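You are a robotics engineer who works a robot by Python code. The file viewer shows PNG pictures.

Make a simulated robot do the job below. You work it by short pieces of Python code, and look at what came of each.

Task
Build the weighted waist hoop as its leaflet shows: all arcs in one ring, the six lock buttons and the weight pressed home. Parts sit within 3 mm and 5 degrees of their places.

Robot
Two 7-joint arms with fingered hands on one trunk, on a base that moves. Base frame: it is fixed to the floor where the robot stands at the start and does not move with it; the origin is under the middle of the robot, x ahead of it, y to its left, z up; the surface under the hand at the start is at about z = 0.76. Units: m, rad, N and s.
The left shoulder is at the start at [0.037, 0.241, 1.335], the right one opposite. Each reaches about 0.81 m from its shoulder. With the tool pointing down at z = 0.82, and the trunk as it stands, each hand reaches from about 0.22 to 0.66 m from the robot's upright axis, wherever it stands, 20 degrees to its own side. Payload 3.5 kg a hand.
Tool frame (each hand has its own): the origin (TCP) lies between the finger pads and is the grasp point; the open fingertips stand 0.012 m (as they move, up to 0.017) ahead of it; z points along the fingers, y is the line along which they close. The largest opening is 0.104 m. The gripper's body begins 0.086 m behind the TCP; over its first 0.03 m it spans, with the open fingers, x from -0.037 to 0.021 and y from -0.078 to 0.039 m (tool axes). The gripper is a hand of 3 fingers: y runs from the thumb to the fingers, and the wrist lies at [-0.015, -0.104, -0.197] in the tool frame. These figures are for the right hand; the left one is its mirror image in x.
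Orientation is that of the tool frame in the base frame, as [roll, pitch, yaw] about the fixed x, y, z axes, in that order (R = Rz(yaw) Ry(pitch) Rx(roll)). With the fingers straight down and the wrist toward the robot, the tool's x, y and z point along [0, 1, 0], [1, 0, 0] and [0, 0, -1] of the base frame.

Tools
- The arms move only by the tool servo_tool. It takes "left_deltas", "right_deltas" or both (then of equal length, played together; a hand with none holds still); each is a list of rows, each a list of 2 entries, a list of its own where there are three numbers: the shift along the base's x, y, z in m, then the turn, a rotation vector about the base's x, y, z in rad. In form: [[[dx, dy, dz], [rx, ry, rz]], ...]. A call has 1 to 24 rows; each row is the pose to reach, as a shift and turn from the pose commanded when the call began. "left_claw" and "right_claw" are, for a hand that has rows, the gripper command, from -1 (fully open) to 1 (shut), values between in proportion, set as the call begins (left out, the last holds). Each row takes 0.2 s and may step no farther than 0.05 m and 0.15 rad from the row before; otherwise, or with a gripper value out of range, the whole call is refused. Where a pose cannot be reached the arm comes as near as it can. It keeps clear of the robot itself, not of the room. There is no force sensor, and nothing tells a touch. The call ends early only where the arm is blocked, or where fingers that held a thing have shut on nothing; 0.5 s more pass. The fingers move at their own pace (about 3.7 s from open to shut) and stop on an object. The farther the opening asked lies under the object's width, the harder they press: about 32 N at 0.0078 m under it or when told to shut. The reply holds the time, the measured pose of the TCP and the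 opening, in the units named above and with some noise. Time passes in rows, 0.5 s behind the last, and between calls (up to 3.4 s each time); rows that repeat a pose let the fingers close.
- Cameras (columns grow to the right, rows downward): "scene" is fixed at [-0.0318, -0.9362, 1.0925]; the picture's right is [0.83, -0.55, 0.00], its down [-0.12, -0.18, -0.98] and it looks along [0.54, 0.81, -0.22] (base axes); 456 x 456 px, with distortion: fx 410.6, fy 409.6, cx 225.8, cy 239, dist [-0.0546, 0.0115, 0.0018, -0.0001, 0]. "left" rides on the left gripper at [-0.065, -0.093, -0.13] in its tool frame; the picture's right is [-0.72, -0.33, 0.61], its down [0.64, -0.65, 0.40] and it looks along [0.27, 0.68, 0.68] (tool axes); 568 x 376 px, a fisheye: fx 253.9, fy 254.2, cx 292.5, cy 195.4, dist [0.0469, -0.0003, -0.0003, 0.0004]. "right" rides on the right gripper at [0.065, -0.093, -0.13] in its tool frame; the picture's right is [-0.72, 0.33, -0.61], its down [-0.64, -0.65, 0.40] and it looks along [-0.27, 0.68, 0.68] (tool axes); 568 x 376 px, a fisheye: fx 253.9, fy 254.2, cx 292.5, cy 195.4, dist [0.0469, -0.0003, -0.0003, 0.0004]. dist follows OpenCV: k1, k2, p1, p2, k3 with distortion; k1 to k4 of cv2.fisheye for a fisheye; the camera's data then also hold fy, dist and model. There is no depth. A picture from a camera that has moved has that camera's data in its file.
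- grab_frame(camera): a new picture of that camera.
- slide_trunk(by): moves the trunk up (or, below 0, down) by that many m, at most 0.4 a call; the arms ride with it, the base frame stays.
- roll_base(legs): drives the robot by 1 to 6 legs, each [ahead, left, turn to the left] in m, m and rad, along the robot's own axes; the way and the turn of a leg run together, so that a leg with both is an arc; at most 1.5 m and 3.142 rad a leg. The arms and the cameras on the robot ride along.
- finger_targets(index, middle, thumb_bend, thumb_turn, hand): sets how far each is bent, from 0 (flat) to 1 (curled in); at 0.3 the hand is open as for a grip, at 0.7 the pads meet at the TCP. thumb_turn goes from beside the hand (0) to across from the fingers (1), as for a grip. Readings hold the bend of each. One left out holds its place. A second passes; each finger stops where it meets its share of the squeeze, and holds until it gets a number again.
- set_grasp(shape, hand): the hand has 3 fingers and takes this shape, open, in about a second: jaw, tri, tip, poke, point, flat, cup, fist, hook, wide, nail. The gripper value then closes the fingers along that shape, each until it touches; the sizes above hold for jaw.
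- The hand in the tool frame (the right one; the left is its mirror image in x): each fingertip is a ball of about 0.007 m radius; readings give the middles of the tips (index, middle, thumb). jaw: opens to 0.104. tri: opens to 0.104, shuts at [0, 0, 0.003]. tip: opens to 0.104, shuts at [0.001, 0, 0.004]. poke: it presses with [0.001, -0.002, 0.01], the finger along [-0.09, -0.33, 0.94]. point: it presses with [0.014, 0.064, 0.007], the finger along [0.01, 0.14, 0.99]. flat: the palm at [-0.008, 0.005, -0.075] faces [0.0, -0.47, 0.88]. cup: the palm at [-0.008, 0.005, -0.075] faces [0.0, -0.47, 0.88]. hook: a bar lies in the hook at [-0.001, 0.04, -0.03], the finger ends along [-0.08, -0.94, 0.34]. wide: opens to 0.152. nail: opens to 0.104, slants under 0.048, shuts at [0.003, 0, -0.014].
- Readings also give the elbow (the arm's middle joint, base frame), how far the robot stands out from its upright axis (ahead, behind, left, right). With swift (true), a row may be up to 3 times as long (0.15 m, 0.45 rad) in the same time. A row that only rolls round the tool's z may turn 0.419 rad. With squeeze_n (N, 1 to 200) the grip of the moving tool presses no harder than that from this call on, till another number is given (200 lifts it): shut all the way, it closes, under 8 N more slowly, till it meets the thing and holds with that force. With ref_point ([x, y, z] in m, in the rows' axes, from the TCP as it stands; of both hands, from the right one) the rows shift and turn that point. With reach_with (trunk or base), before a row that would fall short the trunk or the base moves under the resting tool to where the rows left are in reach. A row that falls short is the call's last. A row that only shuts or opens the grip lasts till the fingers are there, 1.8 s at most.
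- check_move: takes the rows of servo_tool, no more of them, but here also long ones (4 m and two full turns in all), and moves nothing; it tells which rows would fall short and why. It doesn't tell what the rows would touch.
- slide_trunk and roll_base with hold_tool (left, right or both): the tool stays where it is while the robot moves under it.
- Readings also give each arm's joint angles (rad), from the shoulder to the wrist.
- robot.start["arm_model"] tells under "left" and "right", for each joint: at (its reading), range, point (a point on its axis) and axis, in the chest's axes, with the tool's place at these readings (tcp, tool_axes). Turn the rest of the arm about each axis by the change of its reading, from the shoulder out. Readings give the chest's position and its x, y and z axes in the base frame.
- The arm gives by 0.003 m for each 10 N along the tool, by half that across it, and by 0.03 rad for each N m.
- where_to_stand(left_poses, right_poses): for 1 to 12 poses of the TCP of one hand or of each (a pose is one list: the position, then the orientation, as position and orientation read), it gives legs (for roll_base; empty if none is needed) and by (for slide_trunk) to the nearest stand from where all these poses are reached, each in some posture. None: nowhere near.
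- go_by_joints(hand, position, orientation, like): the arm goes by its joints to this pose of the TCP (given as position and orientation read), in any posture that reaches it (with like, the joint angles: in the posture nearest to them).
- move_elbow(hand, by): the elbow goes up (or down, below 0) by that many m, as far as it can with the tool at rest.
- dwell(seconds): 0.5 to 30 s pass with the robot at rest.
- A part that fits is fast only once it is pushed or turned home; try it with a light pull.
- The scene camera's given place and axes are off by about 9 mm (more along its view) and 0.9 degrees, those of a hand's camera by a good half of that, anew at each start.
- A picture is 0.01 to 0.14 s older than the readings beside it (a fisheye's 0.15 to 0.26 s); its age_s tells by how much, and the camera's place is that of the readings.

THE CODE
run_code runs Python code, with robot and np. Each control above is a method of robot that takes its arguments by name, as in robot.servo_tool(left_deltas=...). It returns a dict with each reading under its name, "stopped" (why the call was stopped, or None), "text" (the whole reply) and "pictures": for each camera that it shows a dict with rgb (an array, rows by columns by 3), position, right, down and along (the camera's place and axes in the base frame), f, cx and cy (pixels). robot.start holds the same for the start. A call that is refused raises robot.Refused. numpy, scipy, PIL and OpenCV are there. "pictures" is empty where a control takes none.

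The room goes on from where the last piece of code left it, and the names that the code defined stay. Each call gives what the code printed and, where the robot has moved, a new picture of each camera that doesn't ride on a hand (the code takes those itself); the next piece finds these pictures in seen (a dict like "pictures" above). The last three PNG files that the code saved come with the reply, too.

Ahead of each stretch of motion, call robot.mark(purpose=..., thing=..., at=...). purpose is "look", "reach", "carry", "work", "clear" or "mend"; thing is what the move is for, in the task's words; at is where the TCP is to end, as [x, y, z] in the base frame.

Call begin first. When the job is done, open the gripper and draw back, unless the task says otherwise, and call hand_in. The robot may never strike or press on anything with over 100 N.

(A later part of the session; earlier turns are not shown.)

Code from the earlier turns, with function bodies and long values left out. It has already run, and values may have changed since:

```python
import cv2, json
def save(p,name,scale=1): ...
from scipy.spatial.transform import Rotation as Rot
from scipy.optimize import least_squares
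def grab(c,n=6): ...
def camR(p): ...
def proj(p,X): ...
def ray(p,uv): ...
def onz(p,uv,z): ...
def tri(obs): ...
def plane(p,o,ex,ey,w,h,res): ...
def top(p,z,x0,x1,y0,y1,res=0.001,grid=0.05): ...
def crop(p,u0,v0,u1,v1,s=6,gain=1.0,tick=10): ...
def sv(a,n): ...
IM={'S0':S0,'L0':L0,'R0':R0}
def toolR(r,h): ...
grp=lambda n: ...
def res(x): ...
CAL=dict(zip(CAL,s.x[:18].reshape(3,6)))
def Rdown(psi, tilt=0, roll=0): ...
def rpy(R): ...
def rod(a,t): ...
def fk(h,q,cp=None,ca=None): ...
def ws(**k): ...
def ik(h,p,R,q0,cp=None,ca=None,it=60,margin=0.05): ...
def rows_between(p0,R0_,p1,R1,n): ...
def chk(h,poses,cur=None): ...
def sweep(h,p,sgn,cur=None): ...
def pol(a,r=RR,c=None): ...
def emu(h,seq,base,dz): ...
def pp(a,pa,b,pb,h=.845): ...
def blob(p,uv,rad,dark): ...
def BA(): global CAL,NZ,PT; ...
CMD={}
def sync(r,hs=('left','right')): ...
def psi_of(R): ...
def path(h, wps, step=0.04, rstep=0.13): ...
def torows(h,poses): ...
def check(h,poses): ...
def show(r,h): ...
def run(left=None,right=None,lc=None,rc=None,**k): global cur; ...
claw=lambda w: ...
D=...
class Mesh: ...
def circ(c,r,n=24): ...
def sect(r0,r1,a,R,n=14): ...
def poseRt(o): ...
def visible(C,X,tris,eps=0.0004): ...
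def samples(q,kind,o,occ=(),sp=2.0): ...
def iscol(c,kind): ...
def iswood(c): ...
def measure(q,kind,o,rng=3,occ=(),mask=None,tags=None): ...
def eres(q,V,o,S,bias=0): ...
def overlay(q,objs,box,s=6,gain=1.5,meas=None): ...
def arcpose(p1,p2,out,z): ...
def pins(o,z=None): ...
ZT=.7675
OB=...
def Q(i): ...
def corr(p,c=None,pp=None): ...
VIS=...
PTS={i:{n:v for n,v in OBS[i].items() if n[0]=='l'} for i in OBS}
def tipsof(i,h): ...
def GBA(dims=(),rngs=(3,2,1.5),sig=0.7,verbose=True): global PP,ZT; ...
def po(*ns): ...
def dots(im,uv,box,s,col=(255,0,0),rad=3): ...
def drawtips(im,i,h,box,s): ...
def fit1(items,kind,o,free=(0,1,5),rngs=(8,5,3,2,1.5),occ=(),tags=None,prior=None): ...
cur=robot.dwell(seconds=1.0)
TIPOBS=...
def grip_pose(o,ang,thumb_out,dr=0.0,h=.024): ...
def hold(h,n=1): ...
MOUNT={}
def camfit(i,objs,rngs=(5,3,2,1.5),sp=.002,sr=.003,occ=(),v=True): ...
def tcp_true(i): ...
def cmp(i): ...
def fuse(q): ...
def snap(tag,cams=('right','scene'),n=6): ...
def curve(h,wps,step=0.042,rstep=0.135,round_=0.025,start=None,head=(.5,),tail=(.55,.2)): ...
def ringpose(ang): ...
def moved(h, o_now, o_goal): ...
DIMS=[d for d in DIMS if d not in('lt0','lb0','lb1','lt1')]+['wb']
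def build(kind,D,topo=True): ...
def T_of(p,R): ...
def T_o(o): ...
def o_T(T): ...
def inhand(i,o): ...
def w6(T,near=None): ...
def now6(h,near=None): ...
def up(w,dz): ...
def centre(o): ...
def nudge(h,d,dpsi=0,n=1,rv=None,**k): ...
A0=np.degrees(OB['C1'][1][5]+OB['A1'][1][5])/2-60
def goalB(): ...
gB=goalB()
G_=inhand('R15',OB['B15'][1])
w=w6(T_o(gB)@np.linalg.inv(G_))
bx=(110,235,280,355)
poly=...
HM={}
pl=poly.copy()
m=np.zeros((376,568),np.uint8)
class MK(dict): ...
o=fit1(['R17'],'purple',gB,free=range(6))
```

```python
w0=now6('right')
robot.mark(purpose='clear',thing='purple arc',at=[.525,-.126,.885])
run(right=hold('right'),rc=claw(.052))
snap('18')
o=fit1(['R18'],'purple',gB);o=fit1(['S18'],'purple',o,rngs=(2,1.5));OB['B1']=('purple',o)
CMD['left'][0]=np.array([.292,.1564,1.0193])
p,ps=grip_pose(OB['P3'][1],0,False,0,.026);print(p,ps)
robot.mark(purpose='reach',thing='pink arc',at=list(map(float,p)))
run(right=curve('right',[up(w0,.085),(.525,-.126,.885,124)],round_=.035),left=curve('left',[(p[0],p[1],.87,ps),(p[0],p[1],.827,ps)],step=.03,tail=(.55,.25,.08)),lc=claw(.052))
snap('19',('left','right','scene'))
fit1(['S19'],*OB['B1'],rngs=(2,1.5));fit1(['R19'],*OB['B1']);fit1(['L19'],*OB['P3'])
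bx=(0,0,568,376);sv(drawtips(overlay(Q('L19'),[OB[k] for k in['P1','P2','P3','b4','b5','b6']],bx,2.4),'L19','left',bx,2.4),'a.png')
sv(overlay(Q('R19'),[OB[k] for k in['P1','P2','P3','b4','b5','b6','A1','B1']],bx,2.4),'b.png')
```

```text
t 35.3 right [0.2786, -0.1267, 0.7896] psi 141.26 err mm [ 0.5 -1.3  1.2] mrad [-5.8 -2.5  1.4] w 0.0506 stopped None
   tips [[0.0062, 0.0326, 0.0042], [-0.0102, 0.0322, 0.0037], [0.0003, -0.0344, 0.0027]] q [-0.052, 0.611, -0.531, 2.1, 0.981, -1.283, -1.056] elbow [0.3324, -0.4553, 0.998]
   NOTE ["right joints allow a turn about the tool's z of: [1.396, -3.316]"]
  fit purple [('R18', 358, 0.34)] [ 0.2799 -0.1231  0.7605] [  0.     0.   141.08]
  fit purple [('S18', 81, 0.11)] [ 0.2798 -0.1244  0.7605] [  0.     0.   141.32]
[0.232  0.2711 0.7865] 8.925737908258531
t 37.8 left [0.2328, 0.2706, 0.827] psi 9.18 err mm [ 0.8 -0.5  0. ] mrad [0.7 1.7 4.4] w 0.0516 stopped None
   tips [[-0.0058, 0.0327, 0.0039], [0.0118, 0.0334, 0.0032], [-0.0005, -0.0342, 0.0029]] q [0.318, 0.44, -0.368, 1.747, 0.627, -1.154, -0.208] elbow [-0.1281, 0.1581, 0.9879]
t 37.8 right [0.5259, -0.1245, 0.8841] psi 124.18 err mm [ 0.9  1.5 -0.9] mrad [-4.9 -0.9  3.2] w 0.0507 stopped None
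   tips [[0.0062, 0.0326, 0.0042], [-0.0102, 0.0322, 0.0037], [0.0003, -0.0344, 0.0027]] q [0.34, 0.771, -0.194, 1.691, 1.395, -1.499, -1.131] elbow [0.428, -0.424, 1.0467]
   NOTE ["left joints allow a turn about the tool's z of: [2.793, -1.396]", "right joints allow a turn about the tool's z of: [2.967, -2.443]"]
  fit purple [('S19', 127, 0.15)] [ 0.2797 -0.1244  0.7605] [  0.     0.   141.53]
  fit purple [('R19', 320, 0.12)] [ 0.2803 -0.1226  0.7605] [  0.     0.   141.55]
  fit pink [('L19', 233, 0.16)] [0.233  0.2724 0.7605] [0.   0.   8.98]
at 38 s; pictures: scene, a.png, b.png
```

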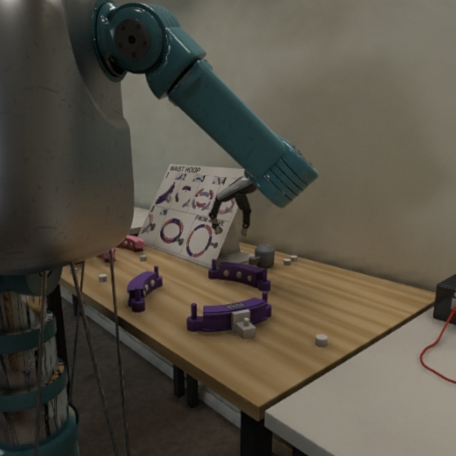

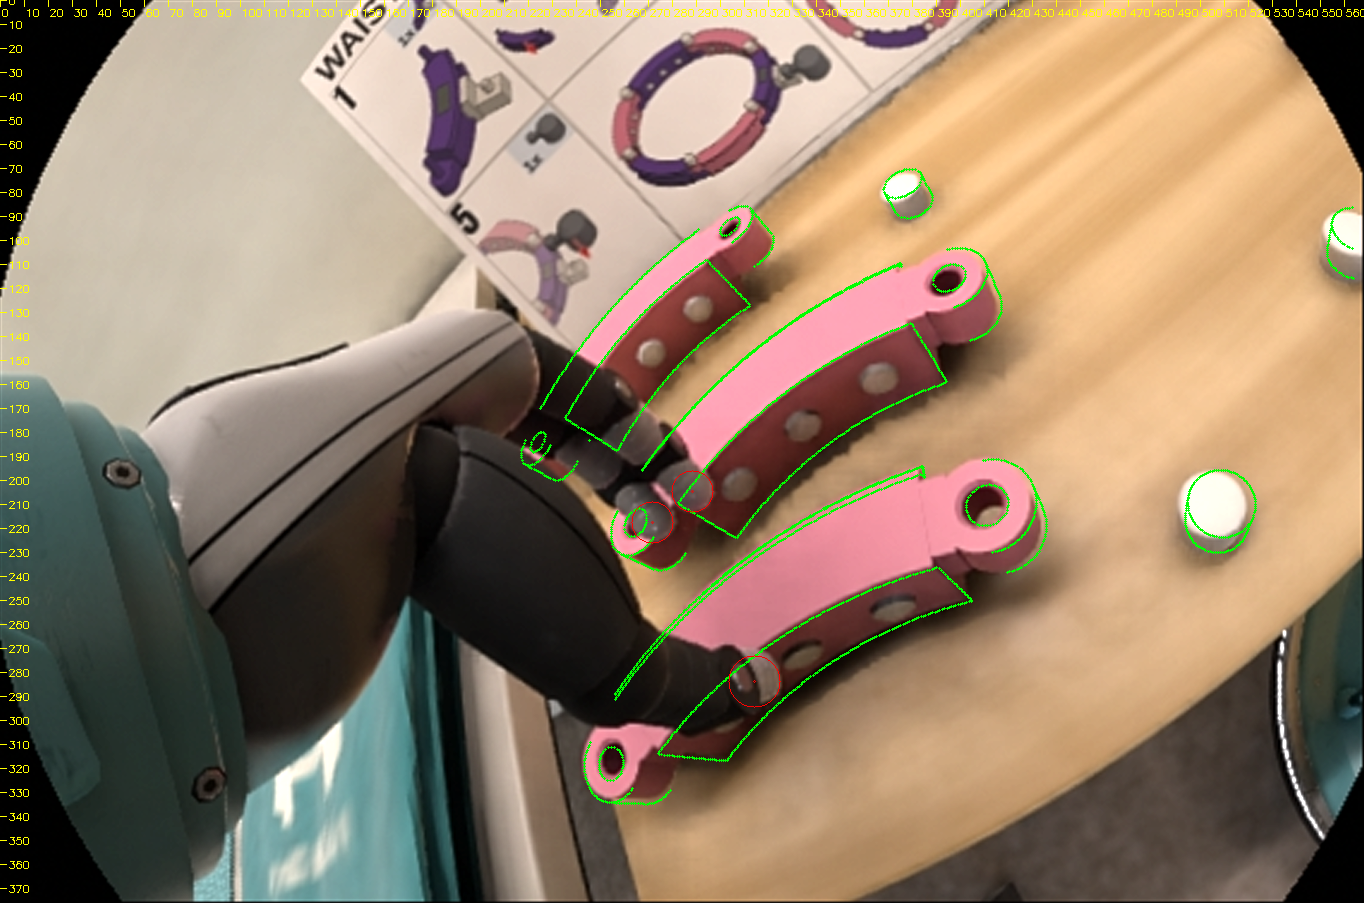

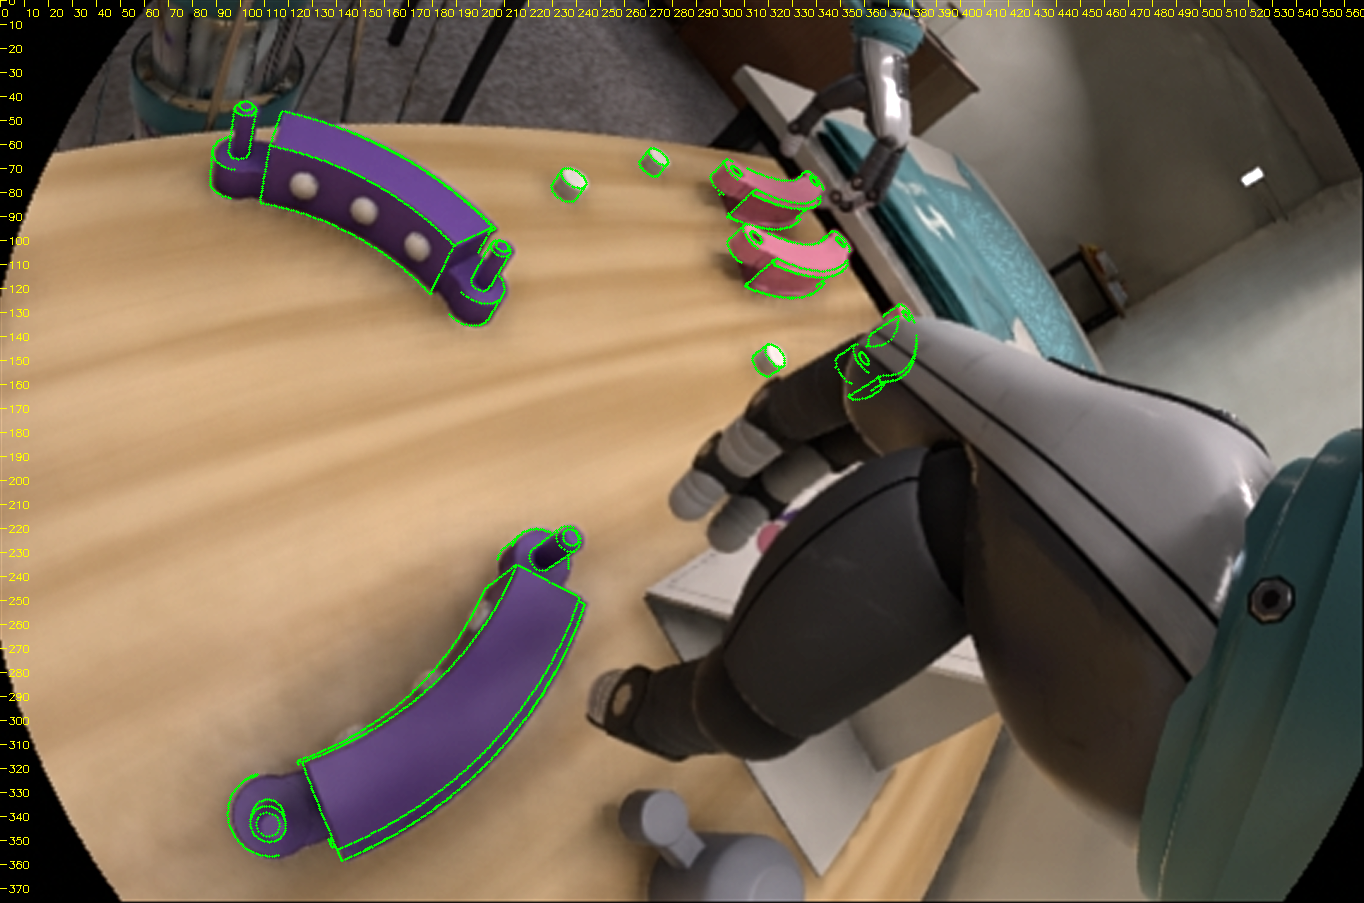

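```python
import types
consts=tuple(.0009 if c==.0006 else c for c in GBA.__code__.co_consts);GBA.__code__=GBA.__code__.replace(co_consts=consts)
VIS['L19']=['P1','P2','P3','b4','b5','b6'];VIS['R19']=['P2','P3','b4','b5','b6','A1','B1','W'];VIS['S19']=['B1'];VIS['R18']=['B1']
PTS['R19']=dict(lBR=(645/2.4,595/2.4))
GBA(DIMS,(3,2,1.5),verbose=False);print(ZT,CAL,{d:round(D[d]*1e3,2) for d in DIMS});po('A1','B1','C1','P3');cmp('L19');cmp('R19')
def gaps(n=('C1','A1','B1')):
    P_=[pins(OB[k][1]) for k in n];print('gaps CA AB BC',[round(1e3*np.linalg.norm(P_[i][1]-P_[(i+1)%3][0]),2) for i in range(3)],[np.round(centre(OB[k][1]),4) for k in n])
gaps()
p,ps=grip_pose(OB['P3'][1],0,False,0,.026)
run(left=curve('left',[(*p,ps)],step=.03))
run(left=hold('left'),lc=1,squeeze_n=28)
snap('20',('left','right'))
camfit('L20',[OB[k] for k in['P1','P2','b4','b5','b6']],sp=.001,sr=.0015);cmp('L20')
o=fit1(['L20'],*OB['P3']);o=fit1(['L20'],'pink',o,free=range(6),rngs=(3,2,1.5));OB['P3h']=('pink',o);print(o_T(inhand('L20',o)))
bx=(180,60,500,376);sv(drawtips(overlay(Q('L20'),[OB[k] for k in['P1','P2','P3h','b4','b5','b6']],bx,4),'L20','left',bx,4),'a.png')
```

```text
0.7602484169192739 {'scene': array([ 0.0041,  0.0003, -0.0183, -0.01  , -0.0022, -0.0036]), 'left': array([ 0.0022,  0.0012, -0.0033, -0.0027, -0.0027, -0.0189]), 'right': array([ 0.0049, -0.0007,  0.0037, -0.0008, -0.0005,  0.0034])} {'wi': 14.71, 'wo': 14.71, 'H': 39.3, 'a': 61.5, 'lo': 4.4, 'rl': 13.85, 'hl': 19.78, 'rp': 5.39, 'hp': 49.51, 'ch': 1.9, 'rh': 5.94, 'rb': 10.16, 'hb': 14.1, 'rx': 195.03, 'rs': 12.77, 'rz': 18.43, 'rpz': 32.02, 'rz0': 0.22, 'wr': 27.76, 'wh': 49.33, 'wH': 61.44, 'wr2': 15.4, 'wd': 52.0, 'sr': 11.68, 's0': 19.11, 's1': 36.53, 'wb': 8.0}
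A1 [ 0.5365 -0.1636  0.7602] [ 0.    0.   21.22]
B1 [ 0.2803 -0.1233  0.7602] [  0.     0.   141.31]
C1 [ 0.3742 -0.3649  0.7602] [  0.     0.   -98.82]
P3 [0.2332 0.2713 0.7602] [0.   0.   8.69]
   L19 true-read [-0.9  0.   1.9] [-0.9 -1.3  0.9] true-cmd [-0.  -0.4  1.9] [-0.2  0.5  5.3]
   R19 true-read [ 0.1 -1.  -0.3] [-0.2  1.6 -0.2] true-cmd [ 1.   0.5 -1.2] [-5.1  0.7  3. ]
gaps CA AB BC [np.float64(148.87), np.float64(149.65), np.float64(149.33)] [array([ 0.3972, -0.2167]), array([ 0.3967, -0.2179]), array([ 0.3974, -0.2171])]
t 39.0 left [0.2346, 0.2712, 0.7854] psi 8.78 err mm [ 1.4 -0.1 -0.8] mrad [-0.2  1.6  1.6] w 0.0516 stopped None
   tips [[-0.0058, 0.0327, 0.0039], [0.0118, 0.0334, 0.0032], [-0.0005, -0.0342, 0.0029]] q [0.304, 0.414, -0.394, 1.616, 0.628, -1.031, -0.278] elbow [-0.1242, 0.1537, 0.9832]
   NOTE ["left joints allow a turn about the tool's z of: [1.745, -1.047]"]
t 41.1 left [0.2344, 0.2715, 0.7858] psi 8.78 err mm [ 1.2  0.2 -0.4] mrad [-0.2  1.6  1.6] w 0.0265 stopped None
   tips [[-0.0062, 0.0191, 0.0031], [0.0115, 0.018, 0.0022], [0.0003, -0.0244, 0.0032]] q [0.305, 0.414, -0.394, 1.618, 0.628, -1.035, -0.278] elbow [-0.1242, 0.1537, 0.9832]
   NOTE ["left joints allow a turn about the tool's z of: [1.745, -1.047]"]
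  cam L20 world shift mm [-0.6  0.1 -1.3] turn mrad [-0.9 -2.6 -0.3] [(73, 0.23), (196, 0.5), (58, 0.15), (4, 0.35), (94, 0.16)]
   L20 true-read [-0.   0.3 -0.4] [-0.1 -2.4  0.1] true-cmd [ 1.2  0.5 -0.8] [-0.3 -0.8  1.7]
  fit pink [('L20', 198, 0.13)] [0.235  0.2714 0.7602] [0.   0.   9.82]
  fit pink [('L20', 197, 0.16)] [0.2355 0.2711 0.7597] [-0.56 -0.28  9.6 ]
[-0.0009  0.0009  0.0257  3.1323  0.0042  1.5566]
at 41 s; pictures: scene, a.png
```

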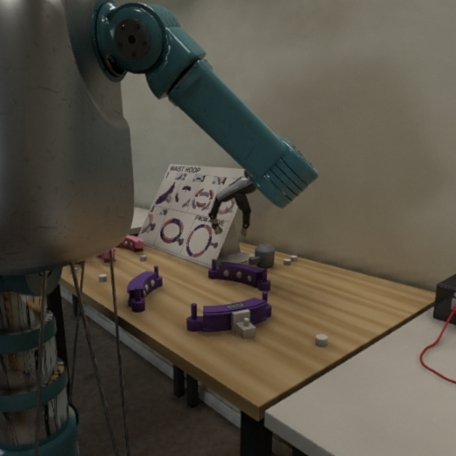

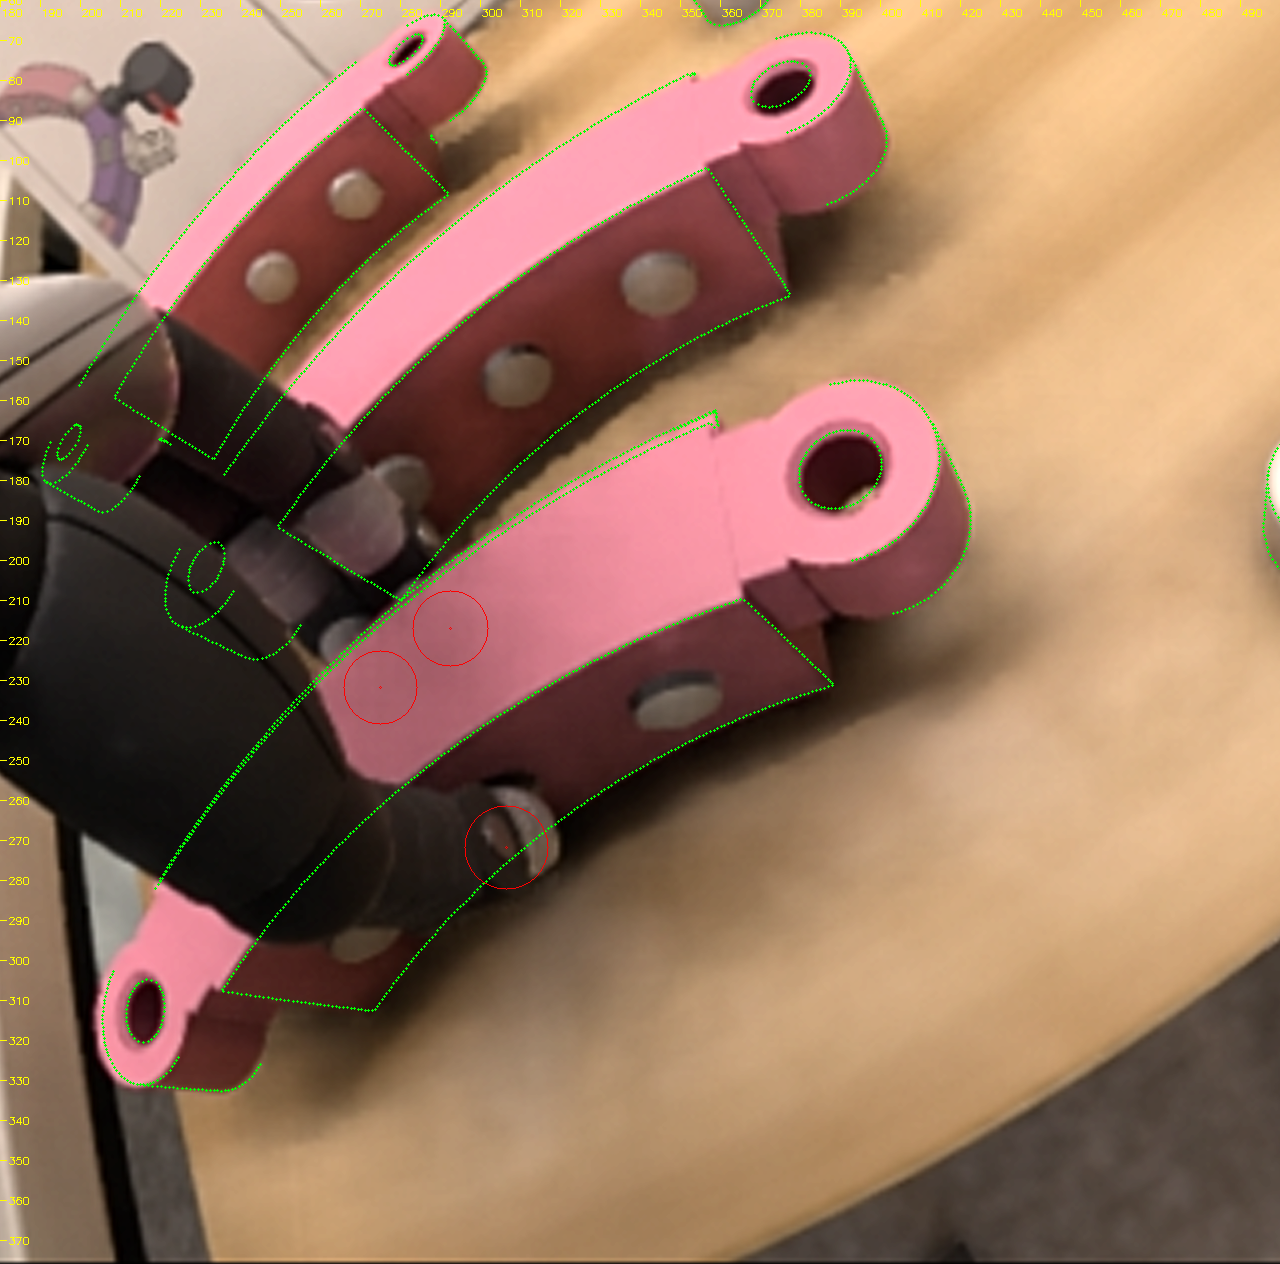

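```python
class MK(dict):
    def get(s,i,d=None):
        if i in s: return s[i]
        h=IM[i]['cam']
        if h=='scene': return None
        c=IM[i]['rgbf'];br=c.max(2)
        free=((iscol(c,'pink')&(c[...,0]-c[...,1]>18))|(iscol(c,'purple')&(c[...,2]-c[...,1]>10))|(iswood(c)&(br>90)))
        m=cv2.dilate(HM[h].astype(np.uint8),np.ones((9,9),np.uint8))&~free
        m=cv2.morphologyEx(m.astype(np.uint8),cv2.MORPH_OPEN,np.ones((5,5),np.uint8))
        m=cv2.dilate(cv2.morphologyEx(m,cv2.MORPH_CLOSE,np.ones((9,9),np.uint8)),np.ones((5,5),np.uint8))>0
        s[i]=m;return m
MASK=MK()
def revolve(m,c,prof,rings,tag,topo,N=28,sil=()):
    o=m.n;K=len(prof)
    for r,z in prof: m.V.append(np.c_[circ(c,r,N),np.full(N,z)])
    m.n+=N*K
    if not topo: return
    for k in range(K):
        a=o+k*N;b=o+((k+1)%K)*N
        for i in range(N):
            j=(i+1)%N;m.T+=[(a+i,a+j,b+j),(a+i,b+j,b+i)]
            if k in rings: m.E.append((a+i,a+j,None,rings[k]+tag+'_%d'%k))
            if k in sil: m.E.append((a+i,b+i,(a+(i-1)%N,a+j),'lug'+tag+'_v'))
D.update(Hp=.039,hlp=.0205,rh=.0057,hc=.0012,nw=.012)
_b2=build
def build(kind,D,topo=True):
    if kind!='pink': return _b2(kind,D,topo)
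    m=Mesh();R=D['R'];k=dict(topo=topo);a=D['a']/R
    m.prism(sect(R-D['wi'],R+D['wo'],a,R),0,D['H'],strip=True,tag='body',noedge=(13,27),**k)
    m.prism(sect(R+D['wo']-.001,R+D['wo']+D['lo'],a,R),D['lt0'],D['lt1'],strip=True,tag='lip',**k)
    m.prism(sect(R+D['wo']-.001,R+D['wo']+D['lo'],a,R),D['lb0'],D['lb1'],strip=True,tag='lipb',**k)
    for sg in(-1,1):
        t=sg*np.pi/6;u=np.array([np.cos(t),np.sin(t)]);c=R*u-[R,0];tn=sg*np.array([-u[1],u[0]]);w=D['nw']
        m.prism([c-.0075*tn-w*u,c-.0075*tn+w*u,c-.02*tn+w*u,c-.02*tn-w*u],D['hlp'],D['Hp']+.0004,tag='x',**k)
        revolve(m,c,[(D['rl'],D['hlp']),(D['rl'],D['Hp']),(D['rh']+D['hc'],D['Hp']),(D['rh'],D['Hp']-D['hc']),(D['rh'],D['hlp'])],{0:'lug',1:'lug',3:'hole'},str(sg),topo,sil=(0,))
    m.V=np.vstack(m.V);m.T=np.array(m.T);return m
DIMS+=['Hp','hlp','hc']
OB['P3h'][1][2:5]=[ZT,0,0]
VIS['L20']=['P1','P2','P3h','b4','b6'];VIS['R20']=['P2','P3h','b4','b5','b6','A1','B1']
TIPOBS+=[('L19','left',0,(689/2.4,487/2.4),1.5),('R9','right',0,(287.3,207.3),1.2),('R9','right',1,(304,221.3),1.2)]
GBA(DIMS,(3,2,1.5),verbose=False);print(ZT,CAL,{d:round(D[d]*1e3,2) for d in DIMS});po('A1','B1','C1','P3h','P2');cmp('L19');cmp('L20');gaps()
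fit1(['L20'],*OB['P2'],rngs=(2,1.5));fit1(['L19'],*OB['P2'],rngs=(2,1.5));fit1(['L20'],*OB['P3h'],free=range(6),rngs=(2,1.5))
bx=(180,60,530,346);sv(overlay(Q('L20'),[OB[k] for k in['P1','P2','P3h','b4','b5','b6']],bx,4.4,1.2),'a.png')
```

```text
0.7601092120931131 {'scene': array([ 0.0046,  0.0004, -0.0185, -0.0103, -0.0028, -0.0037]), 'left': array([ 0.0028,  0.0019, -0.0034, -0.0029, -0.0036, -0.02  ]), 'right': array([ 0.0048, -0.0006,  0.0036, -0.0005, -0.0006,  0.0028])} {'wi': 14.74, 'wo': 14.7, 'H': 39.35, 'a': 61.52, 'lo': 4.39, 'rl': 13.92, 'hl': 19.75, 'rp': 5.4, 'hp': 49.56, 'ch': 1.91, 'rh': 6.01, 'rb': 10.17, 'hb': 14.16, 'rx': 195.03, 'rs': 12.76, 'rz': 18.43, 'rpz': 32.06, 'rz0': 0.2, 'wr': 27.78, 'wh': 49.37, 'wH': 61.45, 'wr2': 15.4, 'wd': 52.01, 'sr': 11.66, 's0': 19.07, 's1': 36.53, 'wb': 7.93, 'Hp': 39.49, 'hlp': 20.17, 'hc': 1.29}
A1 [ 0.5364 -0.1635  0.7601] [ 0.    0.   21.29]
B1 [ 0.28   -0.1233  0.7601] [  0.     0.   141.34]
C1 [ 0.3742 -0.365   0.7601] [  0.     0.   -98.78]
P3h [0.2346 0.2713 0.7601] [0.   0.   9.84]
P2 [0.3171 0.2409 0.7601] [0.   0.   5.68]
   L19 true-read [-0.8 -0.1  2.2] [-0.7 -0.8  1.1] true-cmd [ 0.1 -0.6  2.2] [0.1 0.9 5.5]
   L20 true-read [0.1 0.1 0.2] [ 0.6 -0.4  0.5] true-cmd [ 1.3  0.4 -0.2] [0.4 1.2 2. ]
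gaps CA AB BC [np.float64(148.96), np.float64(149.73), np.float64(149.45)] [array([ 0.3971, -0.2168]), array([ 0.3966, -0.2179]), array([ 0.3971, -0.217 ])]
  fit pink [('L20', 216, 0.13)] [0.3183 0.2408 0.7601] [0.   0.   3.97]
  fit pink [('L19', 250, 0.08)] [0.317  0.2408 0.7601] [0.   0.   5.91]
  fit pink [('L20', 229, 0.11)] [0.2346 0.2711 0.7603] [-0.27 -0.08  9.7 ]
at 41 s; pictures: a.png
```

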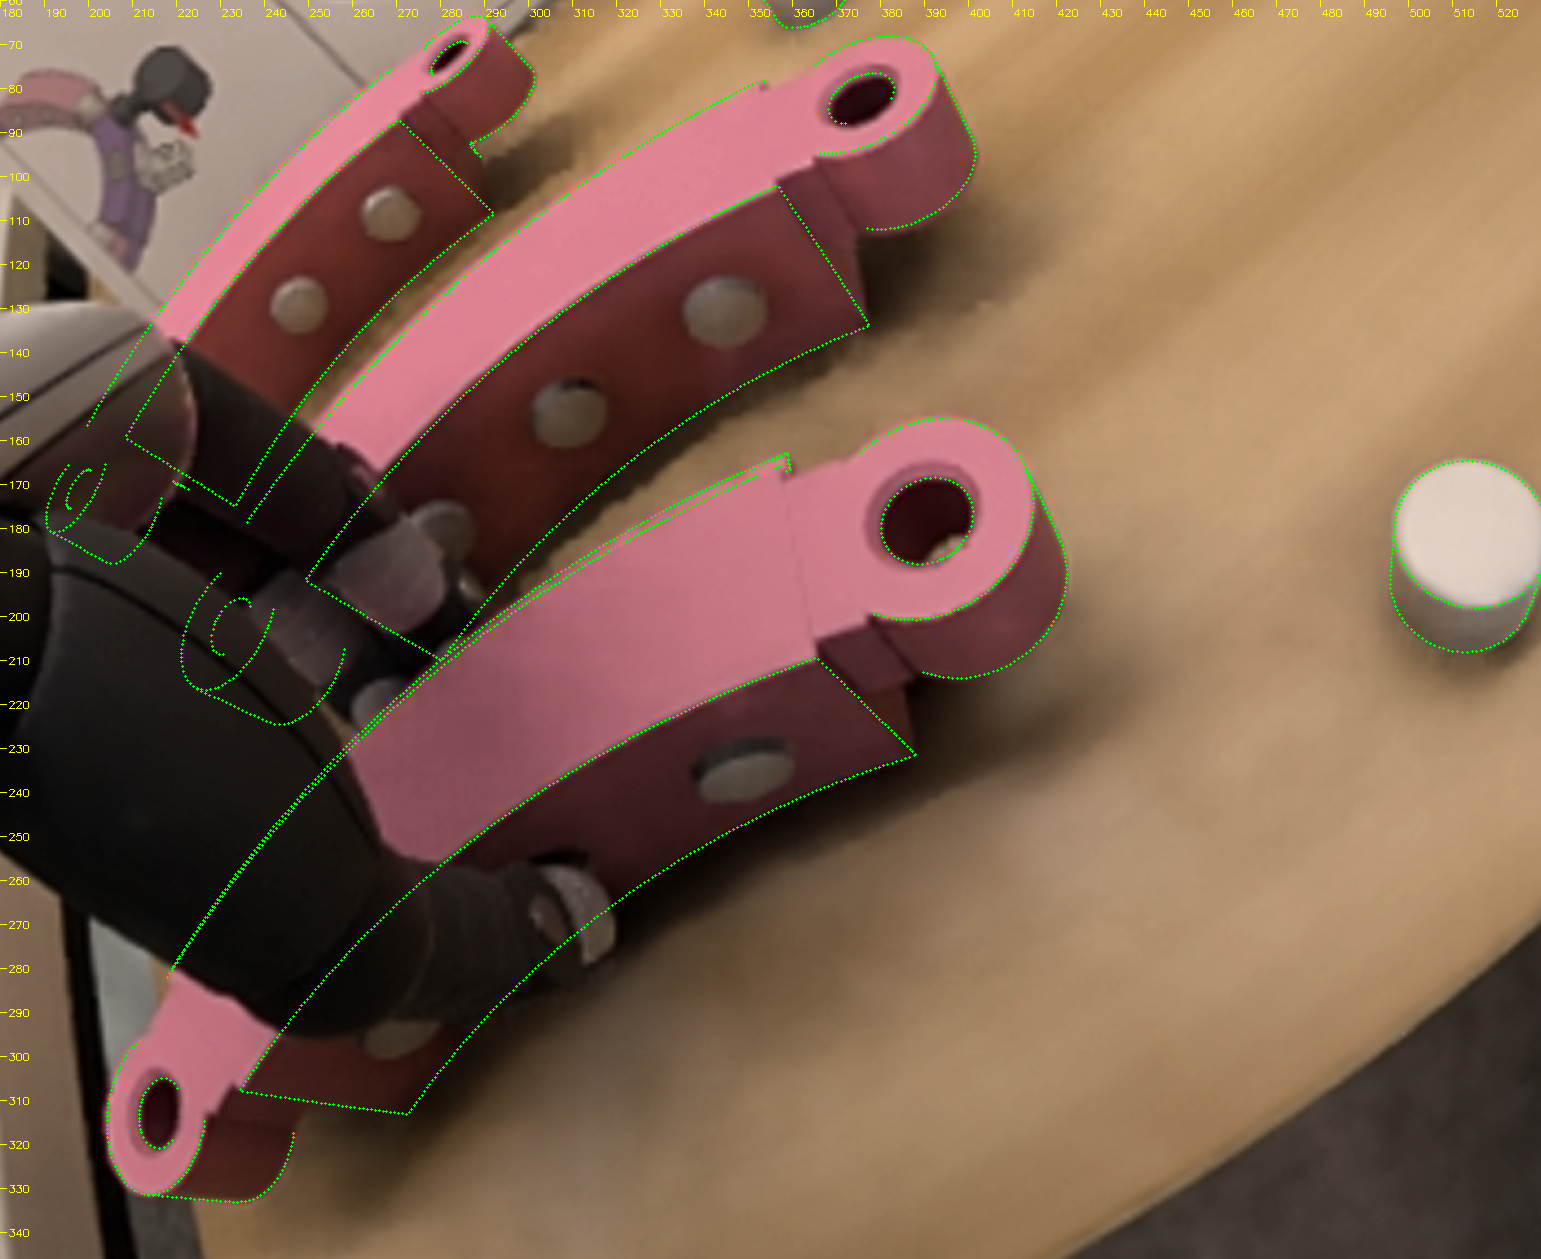

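```python
bx=(280,40,380,140)
d=np.clip(128+3*(IM['R20']['rgbf']-IM['R19']['rgbf']),0,255).astype(np.uint8)
sv(np.hstack([crop(IM['R19'],*bx,5,1.4),crop(IM['R20'],*bx,5,1.4),crop(d,*bx,5,1)]),'a.png')
fit1(['R19'],*OB['P2'],rngs=(2,1.5));fit1(['R20'],*OB['P2'],rngs=(2,1.5));fit1(['R20','L20'],*OB['P2'],rngs=(2,1.5))
```

```text
fit pink [('R19', 125, 0.11)] [0.3167 0.2408 0.7601] [0.   0.   5.76]
  fit pink [('R20', 111, 0.11)] [0.3179 0.241  0.7601] [0.   0.   4.07]
  fit pink [('R20', 112, 0.12), ('L20', 215, 0.13)] [0.3182 0.2408 0.7601] [0.   0.   3.98]
at 41 s; pictures: a.png
```

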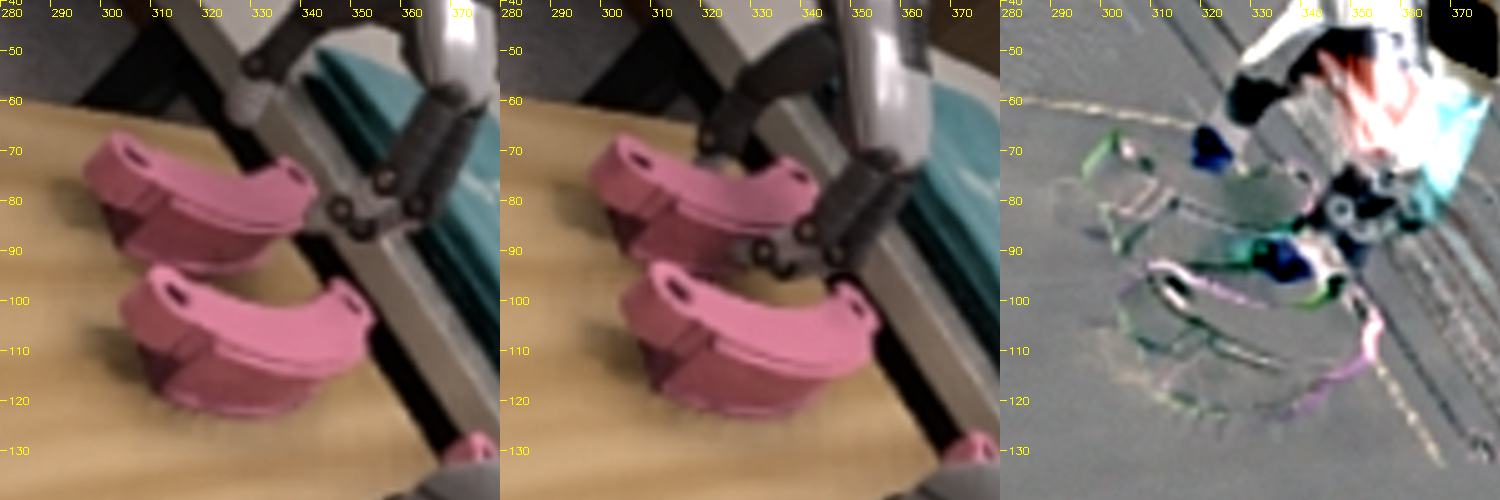

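```python
OB['P2b']=('pink',fit1(['R20','L20'],*OB['P2'],rngs=(2,1.5)))
for i in('L20','R20'): VIS[i][VIS[i].index('P2')]='P2b'
def rotw(w,a,c=None):
    c=np.array(cur['robot x, y, heading'][:2]) if c is None else c
    Rz=Rot.from_euler('z',a,degrees=True).as_matrix()[:2,:2];w=np.array(w,float);w[:2]=c+Rz@(w[:2]-c);w[3]+=a;return w
def emu2(h,seq,turn):
    ps=[];last=now6(h)[:4]
    for w in seq:
        w=rotw(w,-turn);n=int(np.ceil(max(abs(w[3]-last[3])/60,1e-3)))
        for k in range(1,n+1): v=last+(w-last)*k/n;ps.append((v[:3],Rdown(v[3])))
        last=w
    return check(h,ps)[:220]
for turn in(-40,-44,-50):
    print(turn)
    for a,b in[(None,-39),((.42,.303,17),81),((.318,.241,4),-159)]:
        seq=[(.5,-.3,.865,-39)]+([(a[0],a[1],.85,a[2]),(a[0],a[1],.786,a[2]),(a[0],a[1],.86,a[2])] if a else [])+[(*pol(b,.15),.86,b),(*pol(b,.15),.78,b)]
        print('  ',b,emu2('left',seq,turn))
```

```text
fit pink [('R20', 112, 0.12), ('L20', 215, 0.13)] [0.3182 0.2408 0.7601] [0.   0.   3.98]
-40
   -39 every row is in reach
   81 every row is in reach
   -159 every row is in reach
-44
   -39 every row is in reach
   81 every row is in reach
   -159 every row is in reach
-50
   -39 every row is in reach
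   81 every row is in reach
   -159 every row is in reach
at 41 s; pictures: scene
```

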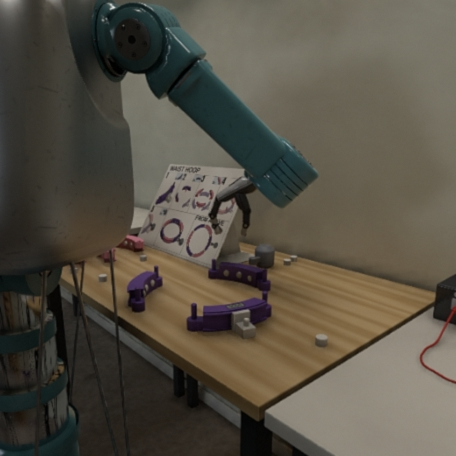

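```python
def gapgoal(n1,n2,dz=0):
    a=pins(OB[n1][1])[1];b=pins(OB[n2][1])[0]
    return arcpose(a,b,np.degrees(OB[n1][1][5])+60,ZT+dz)
G_=inhand('L20',OB['P3h'][1]);g=gapgoal('C1','A1');w=w6(T_o(g)@np.linalg.inv(G_));print(w);w[4:]=0
robot.mark(purpose='carry',thing='pink arc',at=list(map(float,w[:3])))
run(left=curve('left',[up(now6('left'),.078),(.436,.052,.862,4.3)],round_=.03))
def turn_base(a,legs=None):
    global cur
    b0=np.array(cur['robot x, y, heading']);old={h:(np.array(cur[h+'_position'])-CMD[h][0],toolR(cur,h)@CMD[h][1].T) for h in CMD};Rold={h:toolR(cur,h) for h in CMD}
    cur=robot.roll_base(legs=legs or [[0,0,float(np.radians(a))]]);print(cur['robot x, y, heading'],cur['stopped'])
    for h in CMD:
        Rz=Rot.from_euler('z',psi_of(toolR(cur,h))-psi_of(Rold[h]),degrees=True).as_matrix()
        CMD[h]=[np.array(cur[h+'_position'])-.5*Rz@old[h][0],Rz@CMD[h][1]];show(cur,h)
turn_base(-44)
snap('21',('left','right','scene'))
camfit('L21',[OB[k] for k in['A1','C1','b1','W','b2','b3']],sp=.001,sr=.002);camfit('R21',[OB[k] for k in['A1','C1','B1','b4','b5','b6']],sp=.001,sr=.002);cmp('L21');cmp('R21')
o=fit1(['L21'],'pink',o_T(T_of(*tcp_true('L21'))@G_),free=range(6));OB['Ph']=('pink',o);print(o_T(inhand('L21',o)),o_T(G_))
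bx=(0,0,568,376);ks=['Ph','A1','B1','C1','b1']
sv(overlay(Q('L21'),[OB[k] for k in ks],bx,2.4,1.3),'a.png');sv(overlay(Q('R21'),[OB[k] for k in ks],bx,2.4),'b.png')
```

```text
[  0.514   -0.3109   0.786  -39.9131  -0.0651   0.0317]
t 43.7 left [0.4366, 0.0538, 0.8629] psi 4.25 err mm [0.6 1.8 0.9] mrad [-2.1  1.4 -0.8] w 0.0231 stopped None
   tips [[-0.0074, 0.0184, 0.0026], [0.0115, 0.0182, 0.0049], [0.0016, -0.0238, 0.0029]] q [0.747, -0.056, -1.012, 1.386, 0.311, -1.175, 0.365] elbow [0.0579, 0.1205, 1.024]
   NOTE ["left joints allow a turn about the tool's z of: [1.222, -0.524]"]
[0.0227, -0.1953, 0.011] None
t 46.2 left [0.4941, -0.3038, 0.8616] psi -39.41 err mm [0.8 0.4 0.4] mrad [-1.2  1.7 -0.8] w 0.0232 stopped None
   tips [[-0.0067, 0.0176, 0.0042], [0.0115, 0.0182, 0.0049], [-0.0008, -0.0238, 0.003]] q [0.747, -0.056, -1.012, 1.386, 0.311, -1.173, 0.363] elbow [0.2678, 0.0063, 1.0239]
t 46.2 right [0.4361, -0.4936, 0.8833] psi 80.51 err mm [ 0.7  0.4 -0.6] mrad [-4.4  1.8  3.2] w 0.0507 stopped None
   tips [[0.0062, 0.0326, 0.0042], [-0.0102, 0.0322, 0.0037], [0.0003, -0.0344, 0.0027]] q [0.339, 0.771, -0.194, 1.693, 1.393, -1.497, -1.131] elbow [0.1604, -0.6436, 1.0471]
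  cam L21 world shift mm [0.3 0.2 0.4] turn mrad [ 0.2 -0.4 -2. ] [(147, 0.14), (373, 0.19), (53, 0.22), (98, 0.13), (55, 0.08), (45, 0.1)]
  cam R21 world shift mm [-0.7 -0.4  1. ] turn mrad [-0.9  0.  -0.6] [(45, 0.13), (393, 0.08), (208, 0.14), (51, 0.06), (54, 0.07), (7, 0.05)]
   L21 true-read [0.1 1.1 0.4] [ 0.4 -1.7 -2.1] true-cmd [0.9 1.6 0.8] [-0.7 -0.  -3. ]
   R21 true-read [-0.8 -0.1  0.9] [-1.   0.4 -1.3] true-cmd [-0.1  0.3  0.3] [-5.4  2.1  1.9]
  fit pink [('L21', 295, 0.13)] [ 0.494  -0.3038  0.8354] [ -0.85  -3.01 -41.08]
[-0.0009  0.0005  0.0265  3.1273  0.052   1.5978] [-0.0004  0.      0.0259  3.141   0.0011  1.5528]
at 46 s; pictures: scene, a.png, b.png
```

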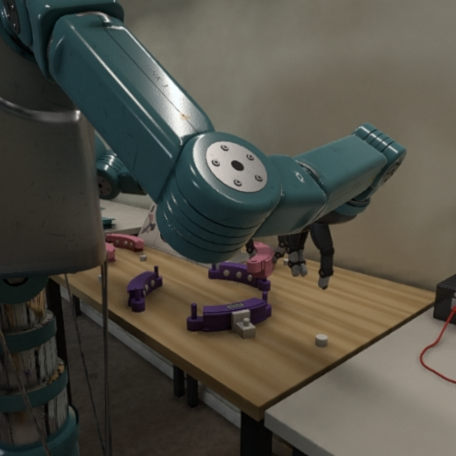

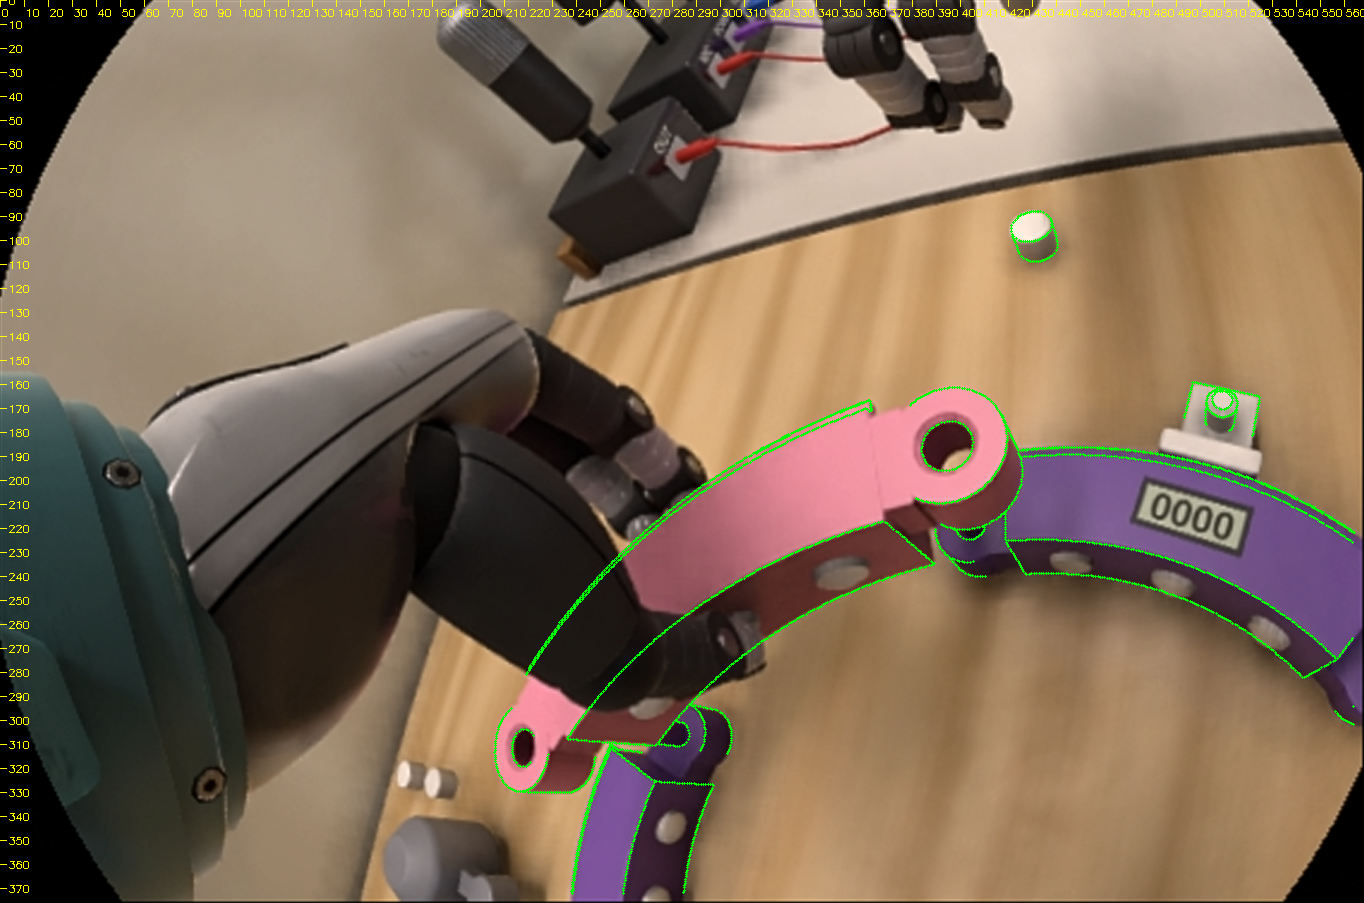

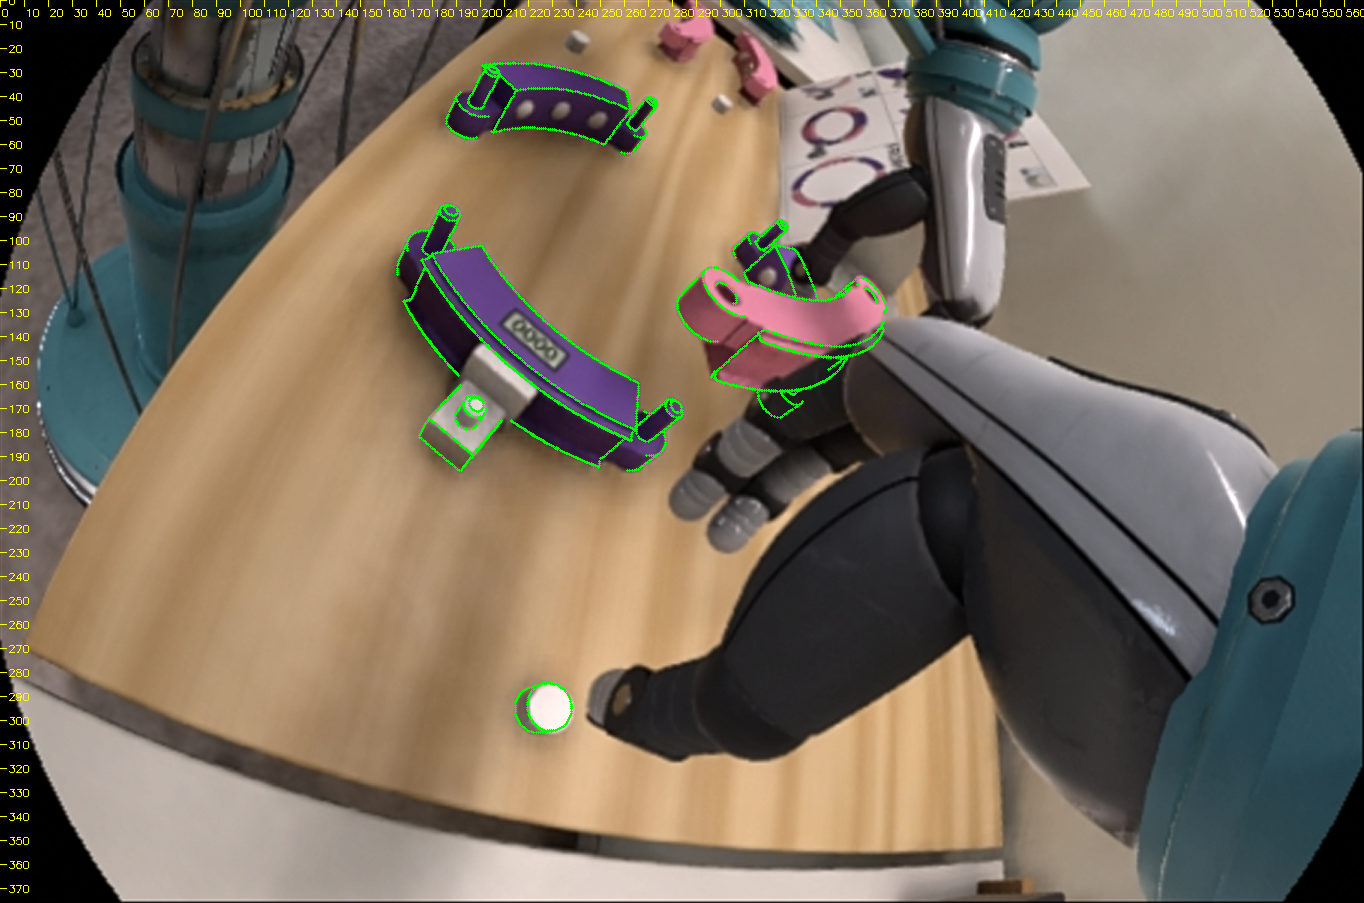

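```python
STATIC=['A1','B1','C1','b1','W','b2','b3','b4','b5','b6','P1','P2b']
def inview(i,n):
    q=Q(i);X=OB[n][1][:3]+[0,0,.02];u=proj(q,X);m=60 if OB[n][0]!='button' else 0
    return (X-q['position'])@q['along']>0 and -m<u[0]<568+m and -m<u[1]<376+m
def held(tag,h,kind,G,cams='LRS',static=None,rngs=(6,4,2,1.5),free=range(6)):
    static=static or STATIC;i=h[0].upper()+tag
    o=fit1([i],kind,o_T(T_of(*tcp_true(i))@G),free=free,rngs=rngs);G=inhand(i,o)
    for c in cams:
        if c!='S': camfit(c+tag,[OB[k] for k in static if inview(c+tag,k)],sp=.0012,sr=.002,occ=[(kind,o)],rngs=(4,2.5,1.5))
    o=o_T(T_of(*tcp_true(i))@G)
    o=fit1([c+tag for c in cams],kind,o,free=free,rngs=(2.5,1.5),occ=[OB[k] for k in static if np.linalg.norm(OB[k][1][:3]-o[:3])<.33])
    cmp(i);return o,inhand(i,o)
def offs(o,n1,n2):
    tg=np.array([pins(OB[n1][1])[1],pins(OB[n2][1])[0]]);d=(pins(o,D['hlp'])-tg)*1e3
    print('  hole bottom - pin top (mm)',np.round(d,2).tolist(),'tilt',np.round(np.degrees(o[3:5]),2),'seat',np.round((pins(o,0)[:,2]-ZT)*1e3,2));return d
def aim(h,o,g):
    # new commanded pose that takes the held part from o to g
    return w6(T_o(g)@np.linalg.inv(T_o(o))@T_of(*CMD[h]),now6(h)[3])
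o,G_=held('21','left','pink',inhand('L21',o))
w=aim('left',o,gapgoal('C1','A1',.034));print(w)
run(left=curve('left',[up(w,.025),w],step=.025,round_=.015,tail=(.55,.2,.05)))
snap('22',('left','right','scene'))
o,G_=held('22','left','pink',G_);print(o_T(G_));offs(o,'C1','A1');OB['Ph']=('pink',o)
sv(overlay(Q('L22'),[OB[k] for k in ks],(180,120,500,376),4,1.3),'a.png');sv(overlay(Q('R22'),[OB[k] for k in ks],(220,90,380,220),7),'b.png')
```

```text
fit pink [('L21', 295, 0.13)] [ 0.494  -0.3038  0.8354] [ -0.85  -3.01 -41.08]
  cam L21 world shift mm [0.3 0.2 0.4] turn mrad [ 0.2 -0.3 -1.9] [(144, 0.14), (372, 0.18), (53, 0.23), (98, 0.13), (55, 0.08), (45, 0.1)]
  cam R21 world shift mm [-0.9 -0.2  0.2] turn mrad [ 0.2  0.1 -1.2] [(46, 0.14), (207, 0.13), (395, 0.08), (49, 0.24), (51, 0.07), (54, 0.09), (53, 0.09), (81, 0.07)]
  fit pink [('L21', 297, 0.13), ('R21', 117, 0.14), ('S21', 85, 0.28)] [ 0.4943 -0.3038  0.8353] [ -0.64  -3.2  -40.95]
   L21 true-read [0.1 1.1 0.4] [ 0.4 -1.7 -2.1] true-cmd [0.9 1.6 0.8] [-0.7  0.  -3. ]
[  0.5137  -0.3128   0.82   -37.2532  -3.1794   0.7291]
t 47.6 left [0.515, -0.3109, 0.8191] psi -37.25 err mm [ 1.3  1.9 -0.9] mrad [-0.1  2.7  0.1] w 0.0232 stopped None
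   tips [[-0.0067, 0.0176, 0.0042], [0.0115, 0.0182, 0.0049], [-0.0008, -0.0238, 0.003]] q [0.895, -0.113, -1.203, 1.075, 0.435, -1.002, 0.475] elbow [0.2933, -0.0126, 1.0561]
   NOTE ["left joints allow a turn about the tool's z of: [0.873, -0.698]"]
  fit pink [('L22', 314, 0.11)] [ 0.5142 -0.3115  0.7932] [  0.03  -0.17 -36.69]
  cam L22 world shift mm [-0.3  0.3  1.2] turn mrad [-1.2  0.7 -2.1] [(91, 0.18), (350, 0.21), (55, 0.3), (81, 0.19), (29, 0.16), (11, 0.22)]
  cam R22 world shift mm [-0.3  0.2  0.5] turn mrad [-0.5  0.4  0.6] [(64, 0.13), (211, 0.15), (356, 0.09), (48, 0.22), (52, 0.07), (54, 0.06), (52, 0.09), (81, 0.09)]
  fit pink [('L22', 314, 0.1), ('R22', 64, 0.12), ('S22', 90, 0.15)] [ 0.5139 -0.3116  0.7942] [  0.18  -0.21 -36.72]
   L22 true-read [ 0.1 -0.3  1.9] [-1.6 -0.4 -2.3] true-cmd [1.4 1.6 1. ] [-1.7  2.3 -2.2]
[-0.0013  0.0008  0.0268  3.1341  0.0599  1.5585]
  hole bottom - pin top (mm) [[1.47, -3.12, 4.36], [-2.35, 1.16, 4.84]] tilt [ 0.18 -0.21] seat [33.75 34.23]
at 48 s; pictures: scene, a.png, b.png
```

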